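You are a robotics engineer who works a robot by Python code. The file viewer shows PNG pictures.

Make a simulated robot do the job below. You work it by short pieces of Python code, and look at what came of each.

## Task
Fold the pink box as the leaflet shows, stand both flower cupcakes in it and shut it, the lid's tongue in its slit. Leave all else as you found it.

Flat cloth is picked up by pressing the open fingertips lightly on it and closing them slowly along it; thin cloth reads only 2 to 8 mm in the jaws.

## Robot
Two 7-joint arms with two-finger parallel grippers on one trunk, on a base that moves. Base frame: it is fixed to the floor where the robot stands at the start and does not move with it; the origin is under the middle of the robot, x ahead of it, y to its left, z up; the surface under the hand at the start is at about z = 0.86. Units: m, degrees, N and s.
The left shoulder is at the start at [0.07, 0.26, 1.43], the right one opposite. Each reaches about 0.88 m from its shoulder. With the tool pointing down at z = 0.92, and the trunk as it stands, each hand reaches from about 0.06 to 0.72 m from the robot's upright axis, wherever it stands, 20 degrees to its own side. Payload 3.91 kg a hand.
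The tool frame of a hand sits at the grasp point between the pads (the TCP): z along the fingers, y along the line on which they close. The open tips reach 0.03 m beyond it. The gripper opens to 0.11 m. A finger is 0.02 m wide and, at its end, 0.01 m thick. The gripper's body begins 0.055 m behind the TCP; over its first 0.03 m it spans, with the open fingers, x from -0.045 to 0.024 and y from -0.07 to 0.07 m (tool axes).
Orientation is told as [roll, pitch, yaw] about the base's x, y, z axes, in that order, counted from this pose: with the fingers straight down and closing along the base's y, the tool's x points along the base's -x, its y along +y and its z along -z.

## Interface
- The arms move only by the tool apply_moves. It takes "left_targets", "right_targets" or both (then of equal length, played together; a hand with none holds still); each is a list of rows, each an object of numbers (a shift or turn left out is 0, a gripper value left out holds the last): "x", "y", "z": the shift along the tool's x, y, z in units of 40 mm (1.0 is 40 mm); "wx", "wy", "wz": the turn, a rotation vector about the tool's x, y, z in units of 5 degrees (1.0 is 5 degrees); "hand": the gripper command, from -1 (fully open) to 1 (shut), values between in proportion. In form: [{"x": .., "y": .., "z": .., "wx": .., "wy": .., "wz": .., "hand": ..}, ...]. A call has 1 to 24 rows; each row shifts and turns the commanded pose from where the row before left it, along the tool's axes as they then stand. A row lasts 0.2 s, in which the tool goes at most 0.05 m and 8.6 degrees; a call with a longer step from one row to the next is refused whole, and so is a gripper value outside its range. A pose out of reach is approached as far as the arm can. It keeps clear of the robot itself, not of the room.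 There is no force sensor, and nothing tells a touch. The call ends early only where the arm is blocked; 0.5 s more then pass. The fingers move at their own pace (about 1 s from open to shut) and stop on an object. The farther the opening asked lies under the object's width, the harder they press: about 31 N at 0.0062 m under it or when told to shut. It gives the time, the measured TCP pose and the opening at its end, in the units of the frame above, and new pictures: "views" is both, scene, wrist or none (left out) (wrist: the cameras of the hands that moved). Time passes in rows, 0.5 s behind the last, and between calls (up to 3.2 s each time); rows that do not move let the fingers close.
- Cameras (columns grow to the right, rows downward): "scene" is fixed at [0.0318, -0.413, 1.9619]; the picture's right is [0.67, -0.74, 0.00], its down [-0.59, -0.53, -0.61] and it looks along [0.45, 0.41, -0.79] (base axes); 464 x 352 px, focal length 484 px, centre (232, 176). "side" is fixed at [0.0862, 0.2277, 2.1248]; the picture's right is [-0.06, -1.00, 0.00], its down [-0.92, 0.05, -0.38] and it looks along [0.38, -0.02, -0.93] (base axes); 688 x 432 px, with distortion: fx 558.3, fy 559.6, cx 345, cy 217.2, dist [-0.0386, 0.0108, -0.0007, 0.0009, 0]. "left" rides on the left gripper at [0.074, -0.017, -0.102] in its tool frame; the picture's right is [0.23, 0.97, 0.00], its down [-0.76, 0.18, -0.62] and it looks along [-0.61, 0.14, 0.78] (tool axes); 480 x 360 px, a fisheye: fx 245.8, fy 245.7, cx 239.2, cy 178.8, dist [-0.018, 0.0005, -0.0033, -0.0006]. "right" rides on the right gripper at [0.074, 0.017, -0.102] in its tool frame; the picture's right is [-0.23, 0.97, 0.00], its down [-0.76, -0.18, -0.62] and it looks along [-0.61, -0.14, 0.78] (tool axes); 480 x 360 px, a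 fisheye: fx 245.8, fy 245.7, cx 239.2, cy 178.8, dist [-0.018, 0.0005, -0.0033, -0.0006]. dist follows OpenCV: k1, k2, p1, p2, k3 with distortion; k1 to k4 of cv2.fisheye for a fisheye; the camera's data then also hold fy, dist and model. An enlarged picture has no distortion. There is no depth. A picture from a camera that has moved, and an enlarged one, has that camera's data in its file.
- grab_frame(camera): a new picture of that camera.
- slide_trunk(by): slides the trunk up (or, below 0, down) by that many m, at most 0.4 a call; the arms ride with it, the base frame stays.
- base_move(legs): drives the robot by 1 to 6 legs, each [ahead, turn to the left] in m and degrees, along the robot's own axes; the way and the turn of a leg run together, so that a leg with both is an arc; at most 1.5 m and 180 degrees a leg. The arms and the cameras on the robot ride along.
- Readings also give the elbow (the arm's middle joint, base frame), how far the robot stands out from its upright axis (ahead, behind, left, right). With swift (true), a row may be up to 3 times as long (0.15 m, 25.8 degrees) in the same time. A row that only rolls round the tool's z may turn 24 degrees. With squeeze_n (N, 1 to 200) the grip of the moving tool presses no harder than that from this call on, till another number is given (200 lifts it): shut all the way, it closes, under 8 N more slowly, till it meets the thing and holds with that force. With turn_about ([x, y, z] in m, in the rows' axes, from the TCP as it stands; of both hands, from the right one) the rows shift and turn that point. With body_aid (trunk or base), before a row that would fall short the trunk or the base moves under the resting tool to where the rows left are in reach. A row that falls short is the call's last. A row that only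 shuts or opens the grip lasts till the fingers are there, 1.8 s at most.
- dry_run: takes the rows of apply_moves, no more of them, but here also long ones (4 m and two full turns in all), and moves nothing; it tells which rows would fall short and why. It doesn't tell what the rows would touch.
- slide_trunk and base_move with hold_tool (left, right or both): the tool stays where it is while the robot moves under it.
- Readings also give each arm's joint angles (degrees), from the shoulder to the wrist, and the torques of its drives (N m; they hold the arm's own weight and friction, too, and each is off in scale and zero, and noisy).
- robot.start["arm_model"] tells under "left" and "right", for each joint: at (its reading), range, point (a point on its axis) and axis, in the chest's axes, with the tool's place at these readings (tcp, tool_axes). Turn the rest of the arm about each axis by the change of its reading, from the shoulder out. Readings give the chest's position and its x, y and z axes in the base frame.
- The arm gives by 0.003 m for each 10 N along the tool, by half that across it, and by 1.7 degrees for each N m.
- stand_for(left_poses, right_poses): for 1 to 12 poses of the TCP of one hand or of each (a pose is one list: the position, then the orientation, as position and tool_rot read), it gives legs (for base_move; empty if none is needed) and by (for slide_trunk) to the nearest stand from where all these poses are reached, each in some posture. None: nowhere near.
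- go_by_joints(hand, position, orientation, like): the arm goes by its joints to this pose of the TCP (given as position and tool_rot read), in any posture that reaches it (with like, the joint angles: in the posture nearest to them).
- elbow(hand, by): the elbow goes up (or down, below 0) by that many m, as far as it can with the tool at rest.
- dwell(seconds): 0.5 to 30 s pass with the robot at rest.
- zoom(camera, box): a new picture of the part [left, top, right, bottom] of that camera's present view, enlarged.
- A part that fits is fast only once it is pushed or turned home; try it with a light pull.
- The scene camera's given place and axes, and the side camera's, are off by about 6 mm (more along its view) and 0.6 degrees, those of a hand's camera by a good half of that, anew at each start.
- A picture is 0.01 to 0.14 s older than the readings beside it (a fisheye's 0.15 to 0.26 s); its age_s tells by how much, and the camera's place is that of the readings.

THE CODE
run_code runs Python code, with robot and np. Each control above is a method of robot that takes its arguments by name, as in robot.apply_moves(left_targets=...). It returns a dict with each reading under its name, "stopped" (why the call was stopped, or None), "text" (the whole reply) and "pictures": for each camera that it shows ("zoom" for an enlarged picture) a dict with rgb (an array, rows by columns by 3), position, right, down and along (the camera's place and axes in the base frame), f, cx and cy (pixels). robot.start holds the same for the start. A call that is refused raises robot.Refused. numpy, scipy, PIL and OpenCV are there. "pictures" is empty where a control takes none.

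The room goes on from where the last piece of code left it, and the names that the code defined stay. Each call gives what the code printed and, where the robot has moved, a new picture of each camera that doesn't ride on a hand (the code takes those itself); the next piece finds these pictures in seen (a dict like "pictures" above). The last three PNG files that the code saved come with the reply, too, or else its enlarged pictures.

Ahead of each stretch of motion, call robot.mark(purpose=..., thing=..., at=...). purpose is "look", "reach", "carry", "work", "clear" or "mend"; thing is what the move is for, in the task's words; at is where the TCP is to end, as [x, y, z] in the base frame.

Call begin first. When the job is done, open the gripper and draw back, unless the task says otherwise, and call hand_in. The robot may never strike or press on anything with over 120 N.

Request:
begin()

```text
The code runs in /workdir/runs/start0.
clock: 0.0
left_position: [0.5455, 0.2008, 1.0104]
left_tool_rot: [0.1, 0.1, 0.0]
left_gripper_width: 0.1101
left_joint angles: [70.4, 23.9, -85.7, 78.9, -82.6, -16.8, 143.2]
left_joint torques: [22.07, 0.91, 7.97, 1.92, -0.19, 0.12, -0.02]
left_elbow: [0.4094, 0.3837, 1.3119]
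right_position: [0.5496, -0.2726, 0.9714]
right_tool_rot: [0.1, -0.1, 0.0]
right_gripper_width: 0.11
right_joint angles: [28.8, -7.6, 26.8, 79.0, -57.7, -112.3, 34.7]
right_joint torques: [16.97, 0.08, -2.72, 7.14, 0.0, 0.09, -0.03]
right_elbow: [0.2777, -0.2236, 1.1135]
trunk travel left (down, up): [-0.94, 0.0]
robot x, y, heading: [-0.0015, 0.0023, -0.2]
stands out: [0.626, 0.284, 0.457, 0.372]
chest position: [-0.0005, -0.0001, 1.4298]
chest axes: [[1.0, 0.0, -0.0002], [0.0, 1.0, 0.0], [0.0002, 0.0, 1.0]]
at 0 s; pictures: scene, side
```

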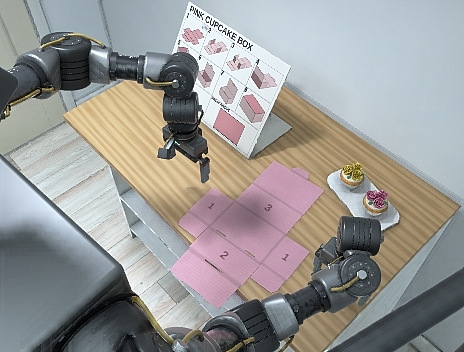

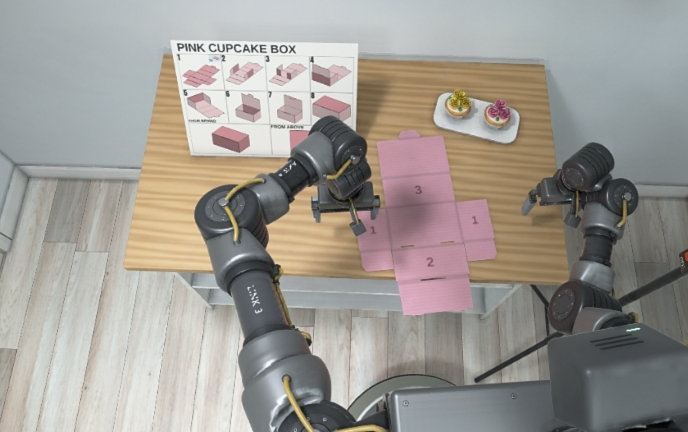

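```python
from PIL import Image
print(robot.start.keys())
print(robot.start['arm_model'])
def save(p,name):
    Image.fromarray(p['rgb']).save(name)
r=robot.zoom(camera='side',box=[165,35,365,160]); save(r['pictures']['zoom'],'z1.png'); print(r['pictures']['zoom']['rgb'].shape)
r=robot.zoom(camera='scene',box=[165,0,305,165]); save(r['pictures']['zoom'],'z2.png')
r=robot.zoom(camera='side',box=[335,115,535,325]); save(r['pictures']['zoom'],'z3.png')
print({k:v for k,v in r['pictures']['zoom'].items() if k!='rgb'})
print(r['text'])
```

```text
dict_keys(['stopped', 'text', 'clock', 'left_position', 'left_tool_rot', 'left_gripper_width', 'left_joint angles', 'left_joint torques', 'left_elbow', 'right_position', 'right_tool_rot', 'right_gripper_width', 'right_joint angles', 'right_joint torques', 'right_elbow', 'trunk travel left (down, up)', 'robot x, y, heading', 'stands out', 'chest position', 'chest axes', 'pictures', 'arm_model'])
{'left': {'at': [70.4, 23.89, -85.71, 78.88, -82.63, -16.76, 143.22], 'range': [[-66.0, 170.0], [-23.0, 147.0], [-147.0, 147.0], [2.0, 144.0], [-84.0, 84.0], [-115.0, 115.0], [-172.0, 172.0]], 'point': [[0.0697, 0.1878, 0.0001], [0.0697, 0.2601, 0.0001], [0.1675, 0.3061, -0.0347], [0.4083, 0.3851, -0.1179], [0.563, 0.2134, -0.1553], [0.5451, 0.2, -0.2296], [0.5451, 0.2, -0.2846]], 'axis': [[0.0, -1.0, 0.0], [0.3352, 0.0, 0.9421], [-0.8614, -0.405, 0.3065], [-0.3057, -0.0684, -0.9497], [-0.767, -0.5733, 0.2882], [-0.5987, 0.801, 0.0001], [-0.0001, -0.0001, 1.0]], 'slides': [False, False, False, False, False, False, False], 'tcp': [0.5451, 0.2001, -0.4196], 'tool_axes': [[-1.0, 0.0, -0.0001], [0.0, 1.0, 0.0001], [0.0001, 0.0001, -1.0]]}, 'right': {'at': [28.76, -7.61, 26.79, 78.95, -57.68, -112.26, 34.69], 'range': [[-66.0, 170.0], [-23.0, 147.0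], [-147.0, 147.0], [2.0, 144.0], [-84.0, 84.0], [-115.0, 115.0], [-172.0, 172.0]], 'point': [[0.0697, -0.1878, 0.0001], [0.0697, -0.2602, 0.0001], [0.1239, -0.2451, -0.0985], [0.2754, -0.2239, -0.317], [0.4911, -0.3131, -0.2983], [0.5501, -0.2722, -0.2689], [0.5501, -0.2722, -0.3239]], 'axis': [[0.0, -1.0, 0.0], [-0.8765, 0.0, -0.4814], [0.4771, 0.1325, -0.8688], [-0.3381, -0.8848, -0.3206], [0.3128, 0.2157, -0.925], [0.5693, -0.8221, 0.0008], [0.0015, 0.0, -1.0]], 'slides': [False, False, False, False, False, False, False], 'tcp': [0.5503, -0.2722, -0.4589], 'tool_axes': [[-1.0, -0.0002, -0.0015], [-0.0002, 1.0, 0.0], [0.0015, 0.0, -1.0]]}}
(433, 688, 3)
{'position': array([0.0862, 0.2277, 2.1248]), 'right': array([-0.0592, -0.9982,  0.    ]), 'down': array([-0.9248,  0.0548, -0.3764]), 'along': array([ 0.3757, -0.0223, -0.9265]), 'f': 1148.3, 'cx': 157.8, 'cy': 210.5, 'age_s': 0.117}
2.06 times; it has an f, cx and cy of its own
at 0 s; pictures: z1.png, z2.png, z3.png
```

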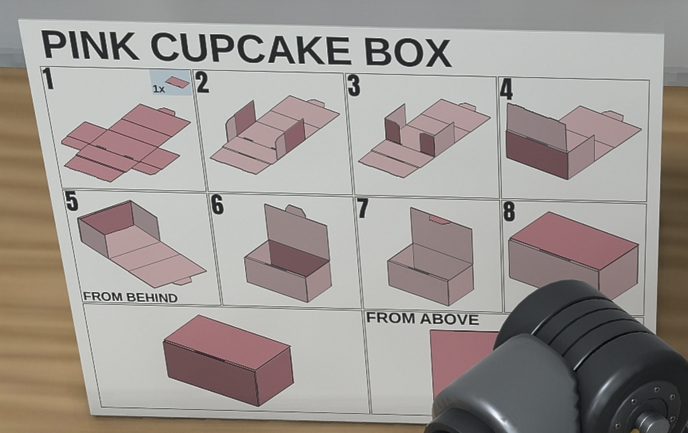

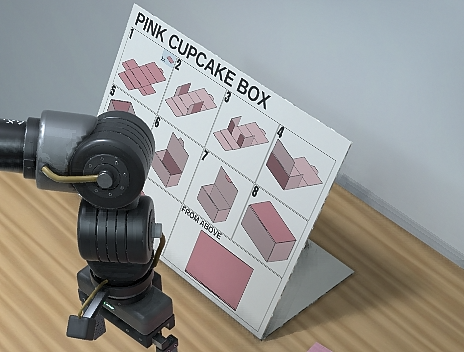

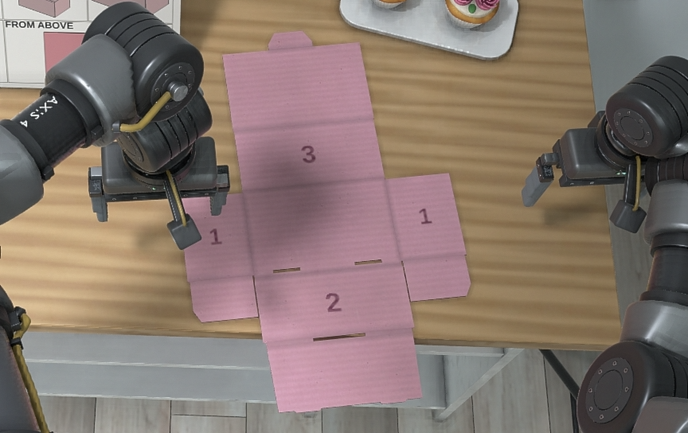

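```python
r=robot.zoom(camera='side',box=[172,52,270,92]); save(r['pictures']['zoom'],'z1.png'); print(r['text'])
r=robot.zoom(camera='side',box=[262,52,360,94]); save(r['pictures']['zoom'],'z2.png')
r=robot.zoom(camera='side',box=[176,86,274,126]); save(r['pictures']['zoom'],'z3.png')
```

```text
6.94 times; it has an f, cx and cy of its own
at 0 s; pictures: z1.png, z2.png, z3.png
```

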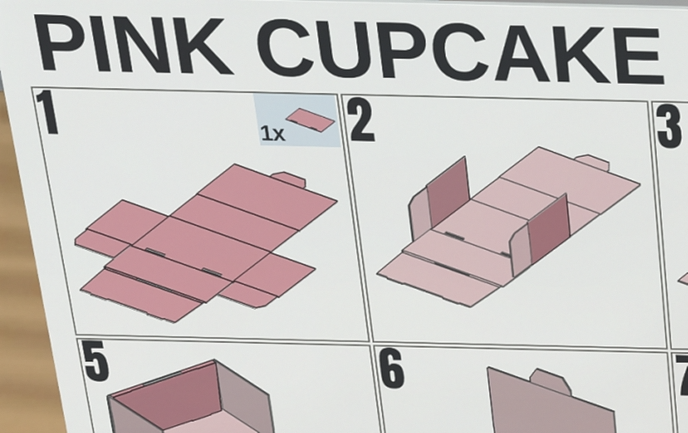

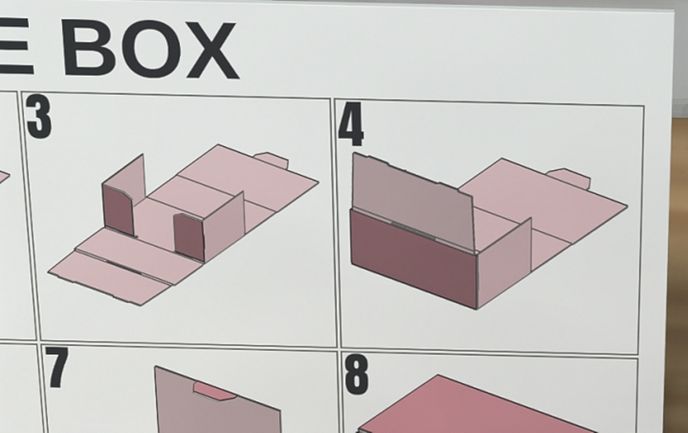

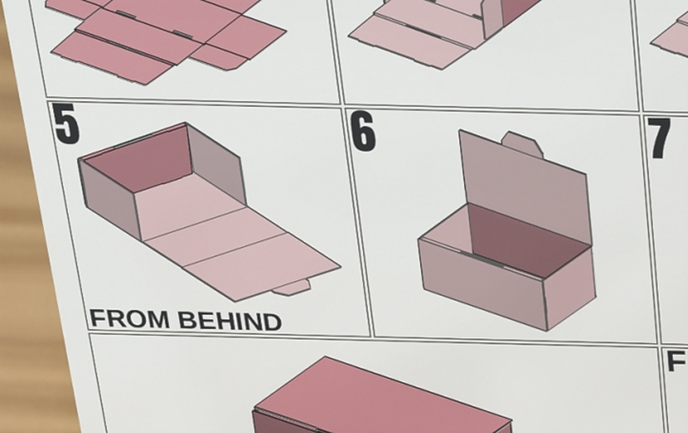

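```python
r=robot.zoom(camera='side',box=[262,86,360,128]); save(r['pictures']['zoom'],'z1.png'); print(r['text'])
r=robot.zoom(camera='side',box=[350,225,505,325]); save(r['pictures']['zoom'],'z2.png')
r=robot.zoom(camera='scene',box=[160,150,330,315]); save(r['pictures']['zoom'],'z3.png')
```

```text
7.00 times; it has an f, cx and cy of its own
at 0 s; pictures: z1.png, z2.png, z3.png
```

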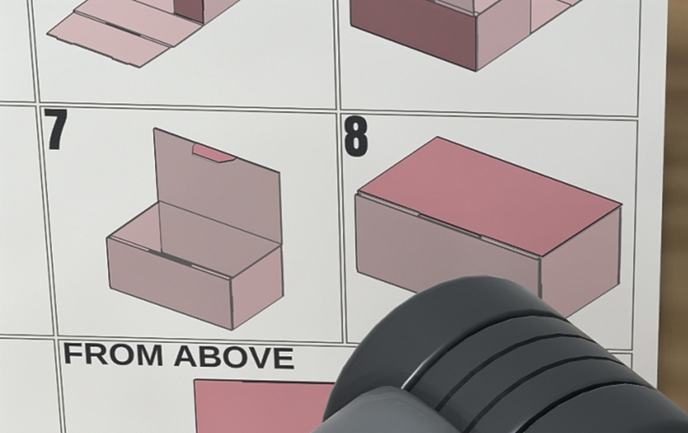

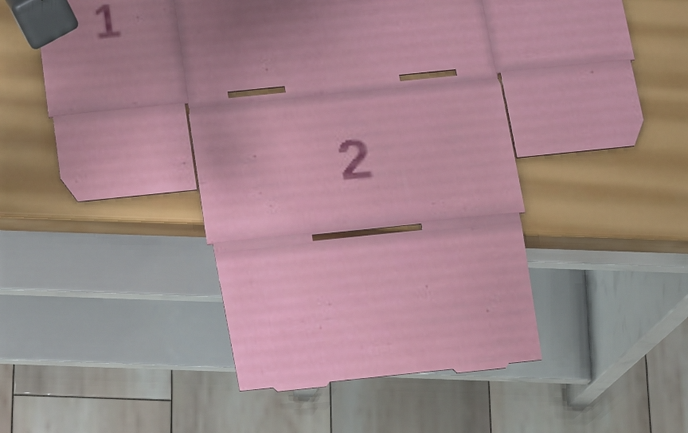

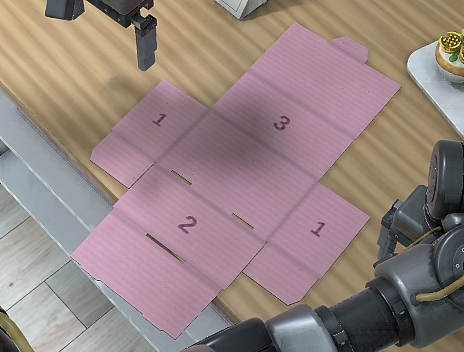

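```python
import cv2, pickle
P0={}
for c in ['left','right','side','scene']:
    r=robot.grab_frame(camera=c); P0[c]=r['pictures'][c]
    print(c,{k:v for k,v in P0[c].items() if k!='rgb'})
def up(p,name,s=2):
    im=cv2.resize(p['rgb'],None,fx=s,fy=s,interpolation=cv2.INTER_CUBIC); Image.fromarray(im).save(name)
up(P0['left'],'l.png'); up(P0['right'],'r.png')
```

```text
left {'position': array([0.4734, 0.1834, 1.1123]), 'right': array([-2.283e-01,  9.736e-01, -9.000e-04]), 'down': array([0.761 , 0.179 , 0.6235]), 'along': array([ 0.6071,  0.1416, -0.7819]), 'f': 245.8, 'cx': 239.2, 'cy': 178.8, 'fy': 245.7, 'dist': array([-0.018 ,  0.0005, -0.0033, -0.0006]), 'model': 'fisheye', 'age_s': 0.212}
right {'position': array([ 0.4775, -0.2558,  1.0733]), 'right': array([2.279e-01, 9.737e-01, 6.000e-04]), 'down': array([ 0.761 , -0.1786,  0.6237]), 'along': array([ 0.6074, -0.1417, -0.7817]), 'f': 245.8, 'cx': 239.2, 'cy': 178.8, 'fy': 245.7, 'dist': array([-0.018 ,  0.0005, -0.0033, -0.0006]), 'model': 'fisheye', 'age_s': 0.176}
side {'position': array([0.0862, 0.2277, 2.1248]), 'right': array([-0.0592, -0.9982,  0.    ]), 'down': array([-0.9248,  0.0548, -0.3764]), 'along': array([ 0.3757, -0.0223, -0.9265]), 'f': 558.3, 'cx': 345.0, 'cy': 217.2, 'fy': 559.6, 'dist': array([-0.0386,  0.0108, -0.0007,  0.0009,  0.    ]), 'model': 'radial', 'age_s': 0.117}
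scene {'position': array([ 0.0318, -0.413 ,  1.9619]), 'right': array([ 0.6714, -0.7411,  0.    ]), 'down': array([-0.5874, -0.5321, -0.6098]), 'along': array([ 0.4519,  0.4094, -0.7926]), 'f': 483.6, 'cx': 232.0, 'cy': 176.0, 'age_s': 0.074}
at 0 s; pictures: l.png, r.png
```

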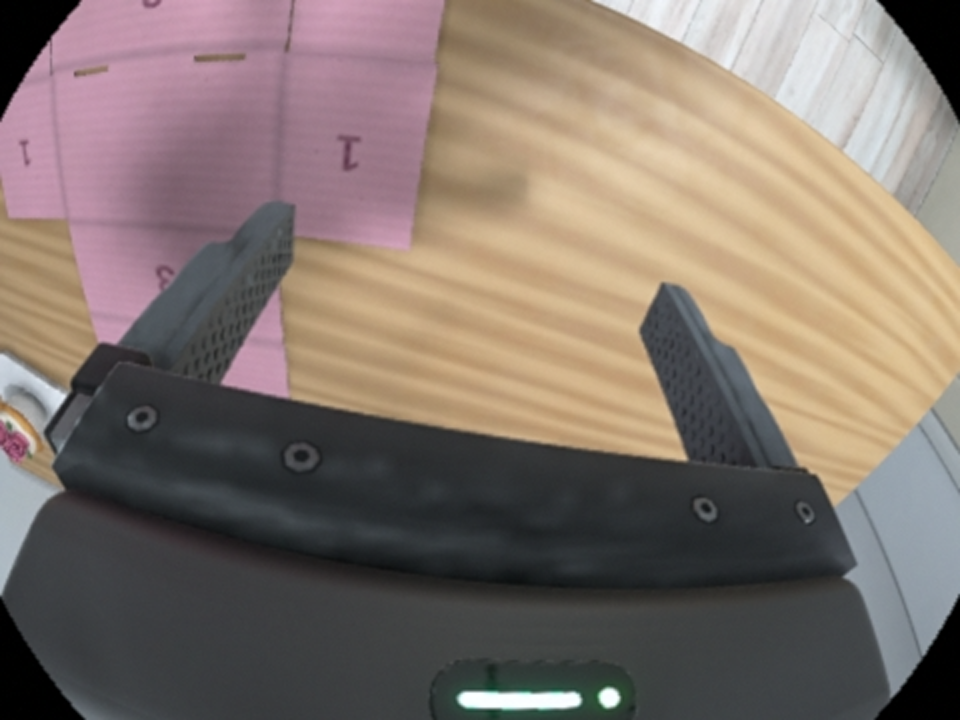

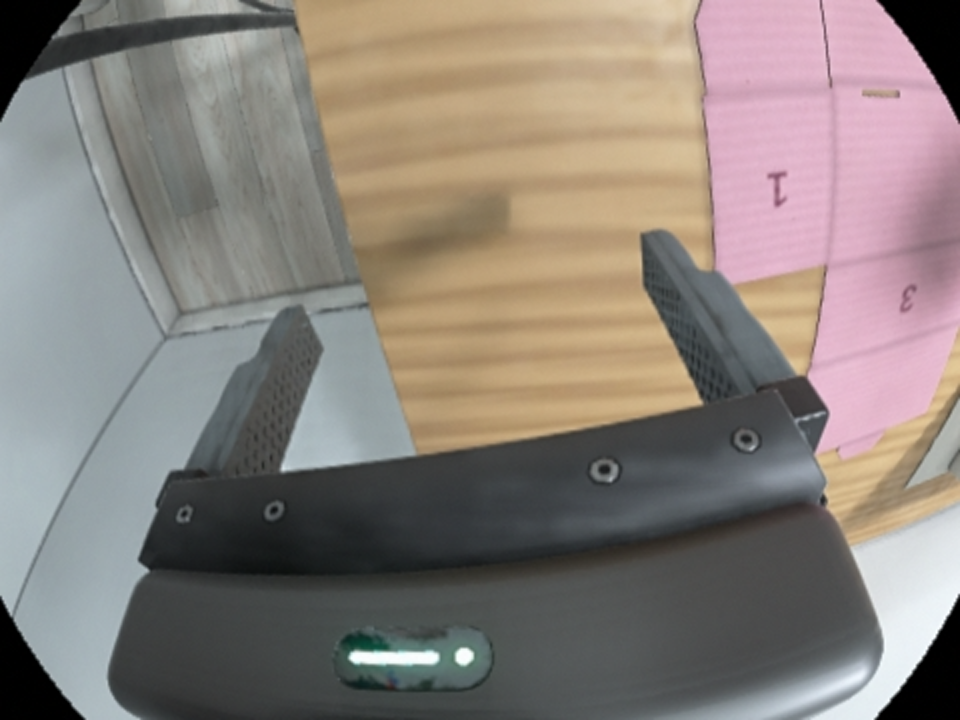

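```python
from scipy.spatial.transform import Rotation as Rot
from scipy.optimize import least_squares
np.set_printoptions(precision=4,suppress=True,linewidth=160)
def camR(p):
    R=np.array([p['right'],p['down'],p['along']],float)
    u,s,vt=np.linalg.svd(R); return u@vt
def proj(p,X):
    X=np.asarray(X,float); sh=X.shape[:-1]; X=X.reshape(-1,3)
    c=(X-np.asarray(p['position']))@camR(p).T
    fx=p['f']; fy=p.get('fy',fx); m=p.get('model')
    if m=='fisheye':
        k=p['dist']; r=np.hypot(c[:,0],c[:,1]); th=np.arctan2(r,c[:,2])
        td=th*(1+k[0]*th**2+k[1]*th**4+k[2]*th**6+k[3]*th**8)
        td=np.where(th>1.35,10,td)
        x=c[:,0]/np.maximum(r,1e-12)*td; y=c[:,1]/np.maximum(r,1e-12)*td
    else:
        z=np.where(c[:,2]>1e-4,c[:,2],1e-4)
        x=c[:,0]/z; y=c[:,1]/z
        if m=='radial':
            k1,k2,p1,p2,k3=p['dist']; r2=x*x+y*y; g=1+k1*r2+k2*r2**2+k3*r2**3
            x,y=x*g+2*p1*x*y+p2*(r2+2*x*x), y*g+p1*(r2+2*y*y)+2*p2*x*y
    return np.stack([fx*x+p['cx'],fy*y+p['cy']],-1).reshape(sh+(2,))
def ray(p,uv):
    fx=p['f']; fy=p.get('fy',fx); m=p.get('model')
    x=(uv[0]-p['cx'])/fx; y=(uv[1]-p['cy'])/fy
    if m=='fisheye':
        k=p['dist']; td=np.hypot(x,y); th=td
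        for i in range(30): th=td/(1+k[0]*th**2+k[1]*th**4+k[2]*th**6+k[3]*th**8)
        d=np.array([x/td*np.sin(th),y/td*np.sin(th),np.cos(th)])
    elif m=='radial':
        K=np.array([[fx,0,p['cx']],[0,fy,p['cy']],[0,0,1.]])
        q=cv2.undistortPoints(np.array([[uv]],float),K,np.array(p['dist'],float))[0,0]; d=np.array([q[0],q[1],1])
    else: d=np.array([x,y,1.])
    d=camR(p).T@d; return np.array(p['position'],float),d/np.linalg.norm(d)
def onz(p,uv,z):
    o,d=ray(p,uv); return o+d*(z-o[2])/d[2]
def tri(obs):
    A=np.zeros((3,3)); b=np.zeros(3); rs=[ray(p,uv) for p,uv in obs]
    for o,d in rs:
        M=np.eye(3)-np.outer(d,d); A+=M; b+=M@o
    X=np.linalg.solve(A,b)
    return X,[np.linalg.norm(np.cross(X-o,d)) for o,d in rs]
def ortho(p,z,xr,yr,res=0.0005,grid=0.05):
    xs=np.arange(xr[1],xr[0],-res); ys=np.arange(yr[1],yr[0],-res)
    X=np.stack(np.broadcast_arrays(xs[:,None],ys[None,:],np.full((1,1),z)),-1)
    uv=proj(p,X).astype(np.float32)
    im=cv2.remap(p['rgb'],uv[...,0],uv[...,1],cv2.INTER_CUBIC)
    if grid:
        for x in np.arange(np.ceil(xr[0]/grid)*grid,xr[1],grid):
            r=int(round((xr[1]-x)/res)); cv2.line(im,(0,r),(12,r),(0,0,255),1); cv2.putText(im,'%.2f'%x,(14,r+4),0,0.4,(0,0,255),1)
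        for y in np.arange(np.ceil(yr[0]/grid)*grid,yr[1],grid):
            c=int(round((yr[1]-y)/res)); cv2.line(im,(c,0),(c,12),(0,0,255),1); cv2.putText(im,'%.2f'%y,(c-15,24),0,0.4,(0,0,255),1)
    return im
Z0={}
Z0['side']=robot.zoom(camera='side',box=[335,115,535,325])['pictures']['zoom']
Z0['scene']=robot.zoom(camera='scene',box=[160,150,330,315])['pictures']['zoom']
XR=(0.25,0.85); YR=(-0.2,0.2)
a=ortho(Z0['side'],0.86,XR,YR,0.0006); b=ortho(Z0['scene'],0.86,XR,YR,0.0006)
Image.fromarray(np.hstack([a,b])).save('o1.png')
a=ortho(P0['left'],0.86,XR,YR,0.0006); b=ortho(P0['right'],0.86,XR,YR,0.0006)
Image.fromarray(np.hstack([a,b])).save('o2.png')
```

```text
at 0 s; pictures: o1.png, o2.png
```

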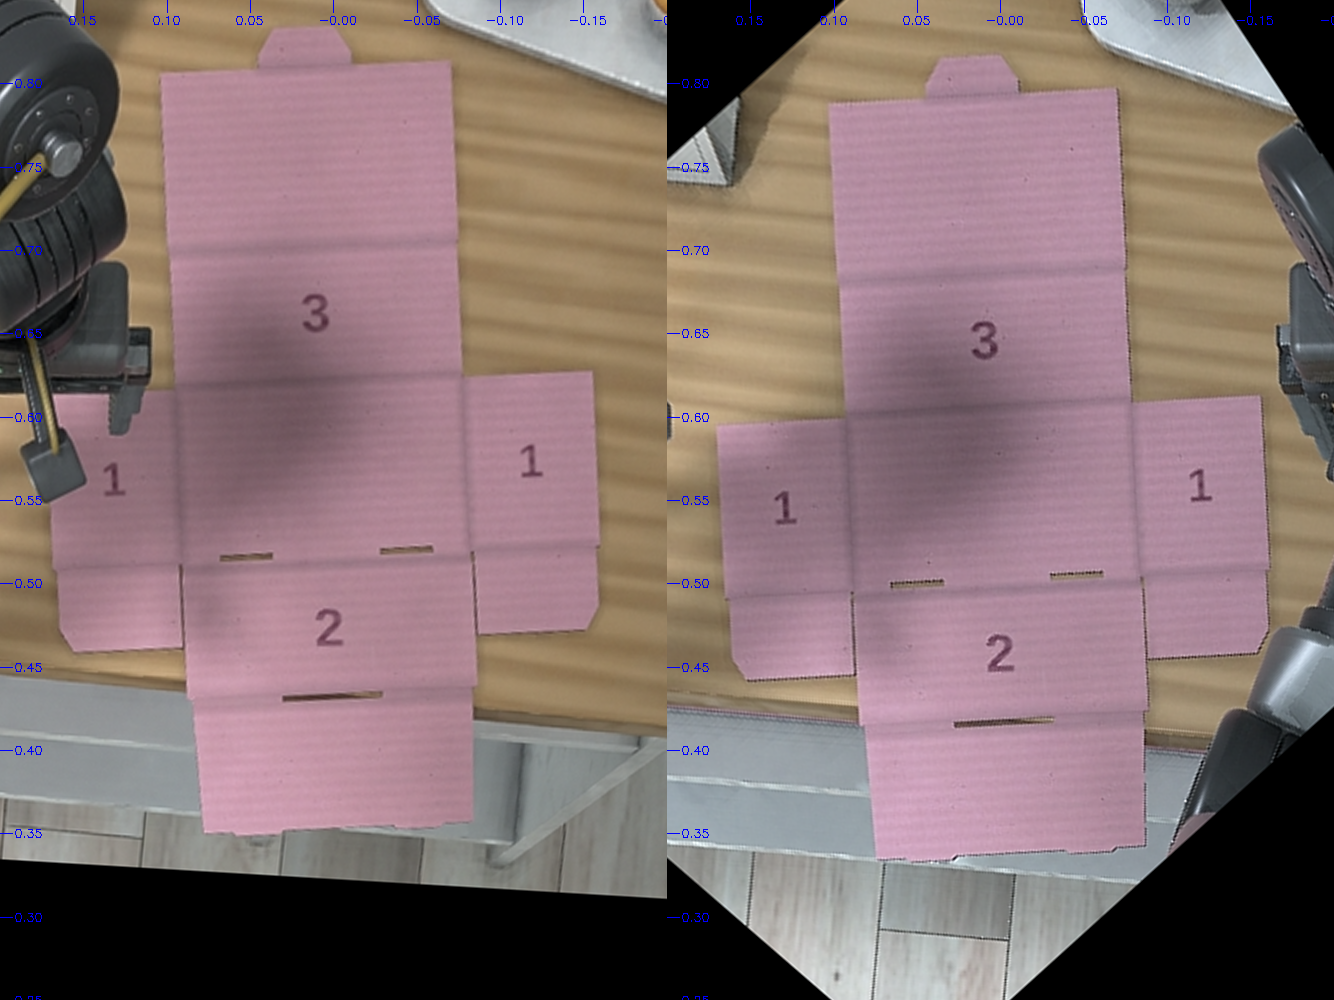

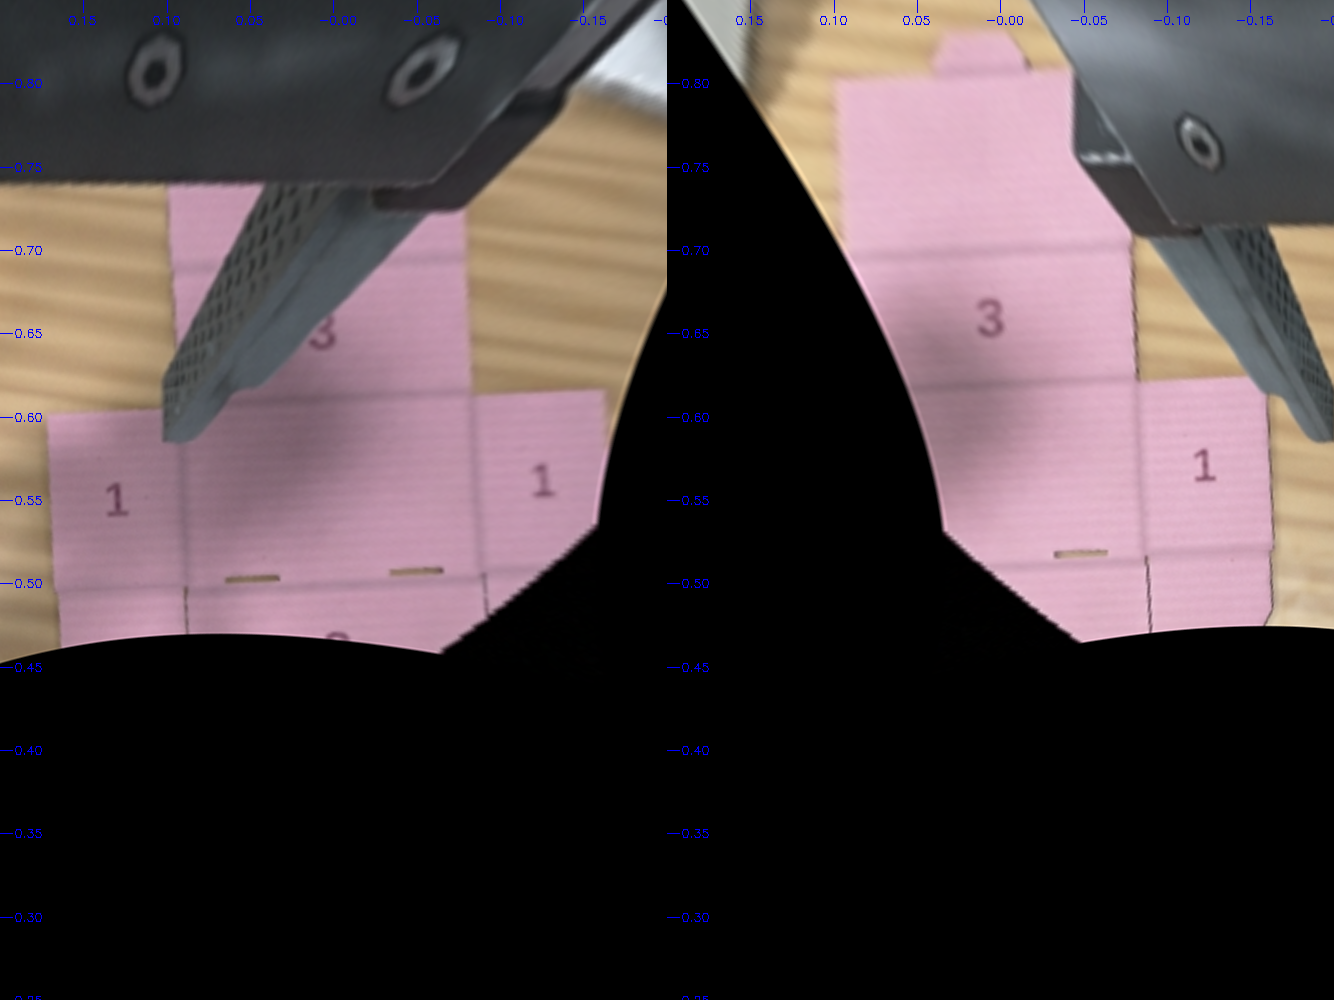

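```python
def zoomat(cam,X,half=None,w=None):
    p=robot.grab_frame(camera=cam)['pictures'][cam]
    H,W=p['rgb'].shape[:2]
    uv=proj(p,np.array(X,float))
    w=w or W/6; h=w*H/W
    l=np.clip(uv[0]-w/2,0,W-w); t=np.clip(uv[1]-h/2,0,H-h)
    return robot.zoom(camera=cam,box=[float(l),float(t),float(l+w),float(t+h)])['pictures']['zoom']
def sheet(ims,name,cols=2,s=1):
    ims=[cv2.resize(i,None,fx=s,fy=s,interpolation=cv2.INTER_CUBIC) if s!=1 else i for i in ims]
    h=max(i.shape[0] for i in ims); w=max(i.shape[1] for i in ims)
    rows=(len(ims)+cols-1)//cols
    S=np.zeros((rows*h,cols*w,3),np.uint8)
    for k,i in enumerate(ims): S[(k//cols)*h:(k//cols)*h+i.shape[0],(k%cols)*w:(k%cols)*w+i.shape[1]]=i
    Image.fromarray(S).save(name)
ZS={}
for n,X in dict(fl=[0.52,0.08,0.86],fr=[0.54,-0.07,0.86],near=[0.41,0,0.86],far=[0.76,0.01,0.86],cup=[0.85,-0.16,0.89],rh=[0.55,-0.27,0.96],mid=[0.62,0,0.86],lh=[0.545,0.2,1.0]).items():
    ZS[n]=zoomat('side',X)
sheet([ZS[k]['rgb'] for k in ['fl','fr','near','far']],'a.png')
sheet([ZS[k]['rgb'] for k in ['cup','rh','mid','lh']],'b.png')
ZC={}
for n,X in dict(cup=[0.85,-0.16,0.89],rh=[0.55,-0.25,0.98],lh=[0.545,0.2,1.04],r=[0.54,-0.1,0.86]).items():
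    ZC[n]=zoomat('scene',X,w=100)
sheet([ZC[k]['rgb'] for k in ZC],'c.png',s=1.5)
```

```text
at 0 s; pictures: a.png, b.png, c.png
```

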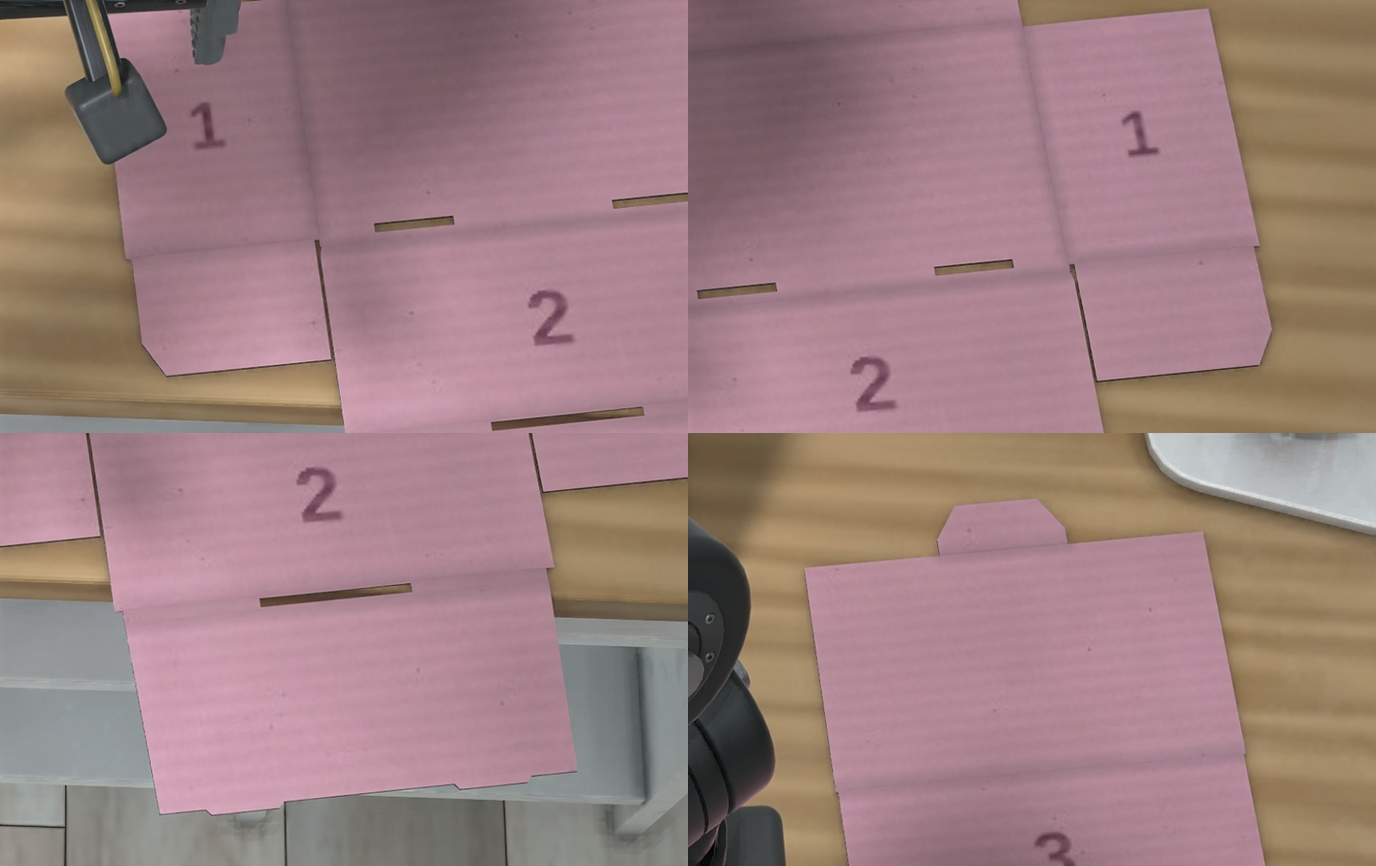

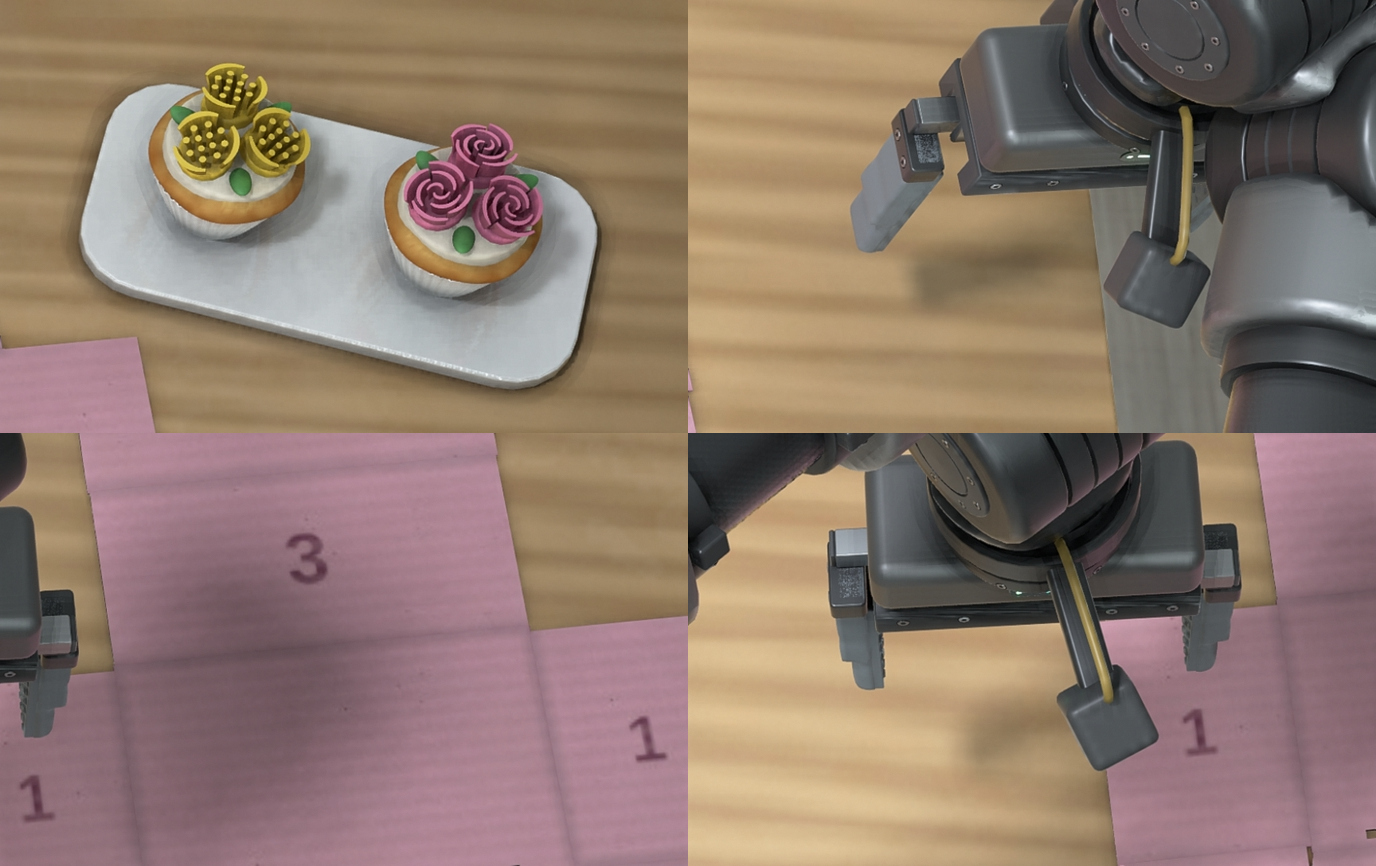

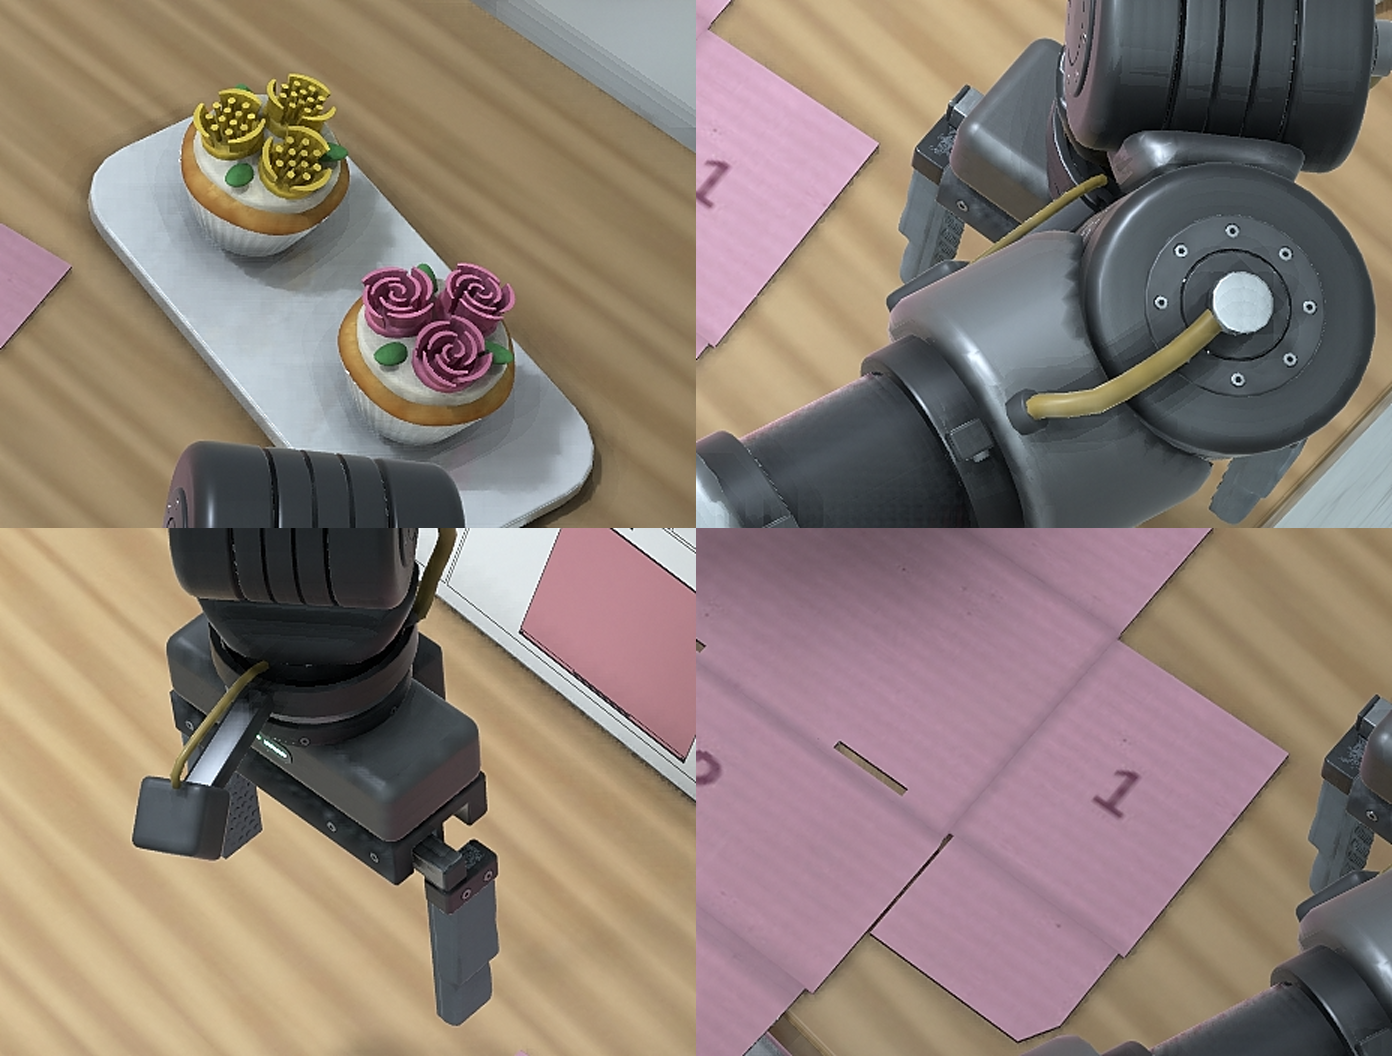

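```python
R0=np.diag([-1.,1,-1])
def rpy2R(rpy): return Rot.from_euler('xyz',rpy,degrees=True).as_matrix()@R0
def R2rpy(R): return Rot.from_matrix(R@R0.T).as_euler('xyz',degrees=True)
S=dict(robot.start)
def pose(h,s=None):
    s=s or S
    return np.array(s[h+'_position'],float),rpy2R(s[h+'_tool_rot'])
def box_edges(lo,hi):
    E=[]
    for ax in range(3):
        o=[i for i in range(3) if i!=ax]
        for a in (lo,hi):
            for b in (lo,hi):
                p=np.zeros(3); p[o[0]]=a[o[0]]; p[o[1]]=b[o[1]]; q=p.copy(); p[ax]=lo[ax]; q[ax]=hi[ax]; E.append((p,q))
    return E
def draw_edges(im,p,E,s=1,col=(255,0,0)):
    for a,b in E:
        t=np.linspace(0,1,10)[:,None]; uv=(proj(p,a*(1-t)+b*t)+0.5)*s-0.5
        if np.abs(uv).max()<1e4: cv2.polylines(im,[np.round(uv*16).astype(np.int32)],False,col,1,cv2.LINE_AA,4)
def finger_edges(h,s=None):
    s=s or S; t,R=pose(h,s); w=s[h+'_gripper_width']/2; E=[]
    for sg in (1,-1):
        for a,b in box_edges([-0.01,sg*w,0.0],[0.01,sg*(w+0.01),0.03]): E.append((t+R@a,t+R@b))
    return E
def ov(p,E,s=2,crop=None):
    im=cv2.resize(p['rgb'],None,fx=s,fy=s,interpolation=cv2.INTER_CUBIC); draw_edges(im,p,E,s)
    return im if crop is None else im[crop[1]*s:crop[3]*s,crop[0]*s:crop[2]*s]
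E=finger_edges('left')+finger_edges('right')
sheet([ov(ZS['lh'],E,2,[100,130,600,300]),ov(ZS['rh'],E,2,[100,130,600,300]),ov(ZC['lh'],E,2,[100,182,400,352]),ov(ZC['rh'],E,2,[100,100,400,352])],'a.png',cols=1)
sheet([ov(P0['left'],finger_edges('left'),4,[80,80,400,220]),ov(P0['right'],finger_edges('right'),4,[80,80,400,220])],'b.png',cols=1)
print(ZS['lh']['rgb'].shape,{k:v for k,v in ZS['lh'].items() if k!='rgb'})
```

```text
(433, 688, 3) {'position': array([0.0862, 0.2277, 2.1248]), 'right': array([-0.0592, -0.9982,  0.    ]), 'down': array([-0.9248,  0.0548, -0.3764]), 'along': array([ 0.3757, -0.0223, -0.9265]), 'f': 3345.8, 'cx': 342.7, 'cy': 223.1, 'age_s': 0.117}
at 0 s; pictures: b.png
```

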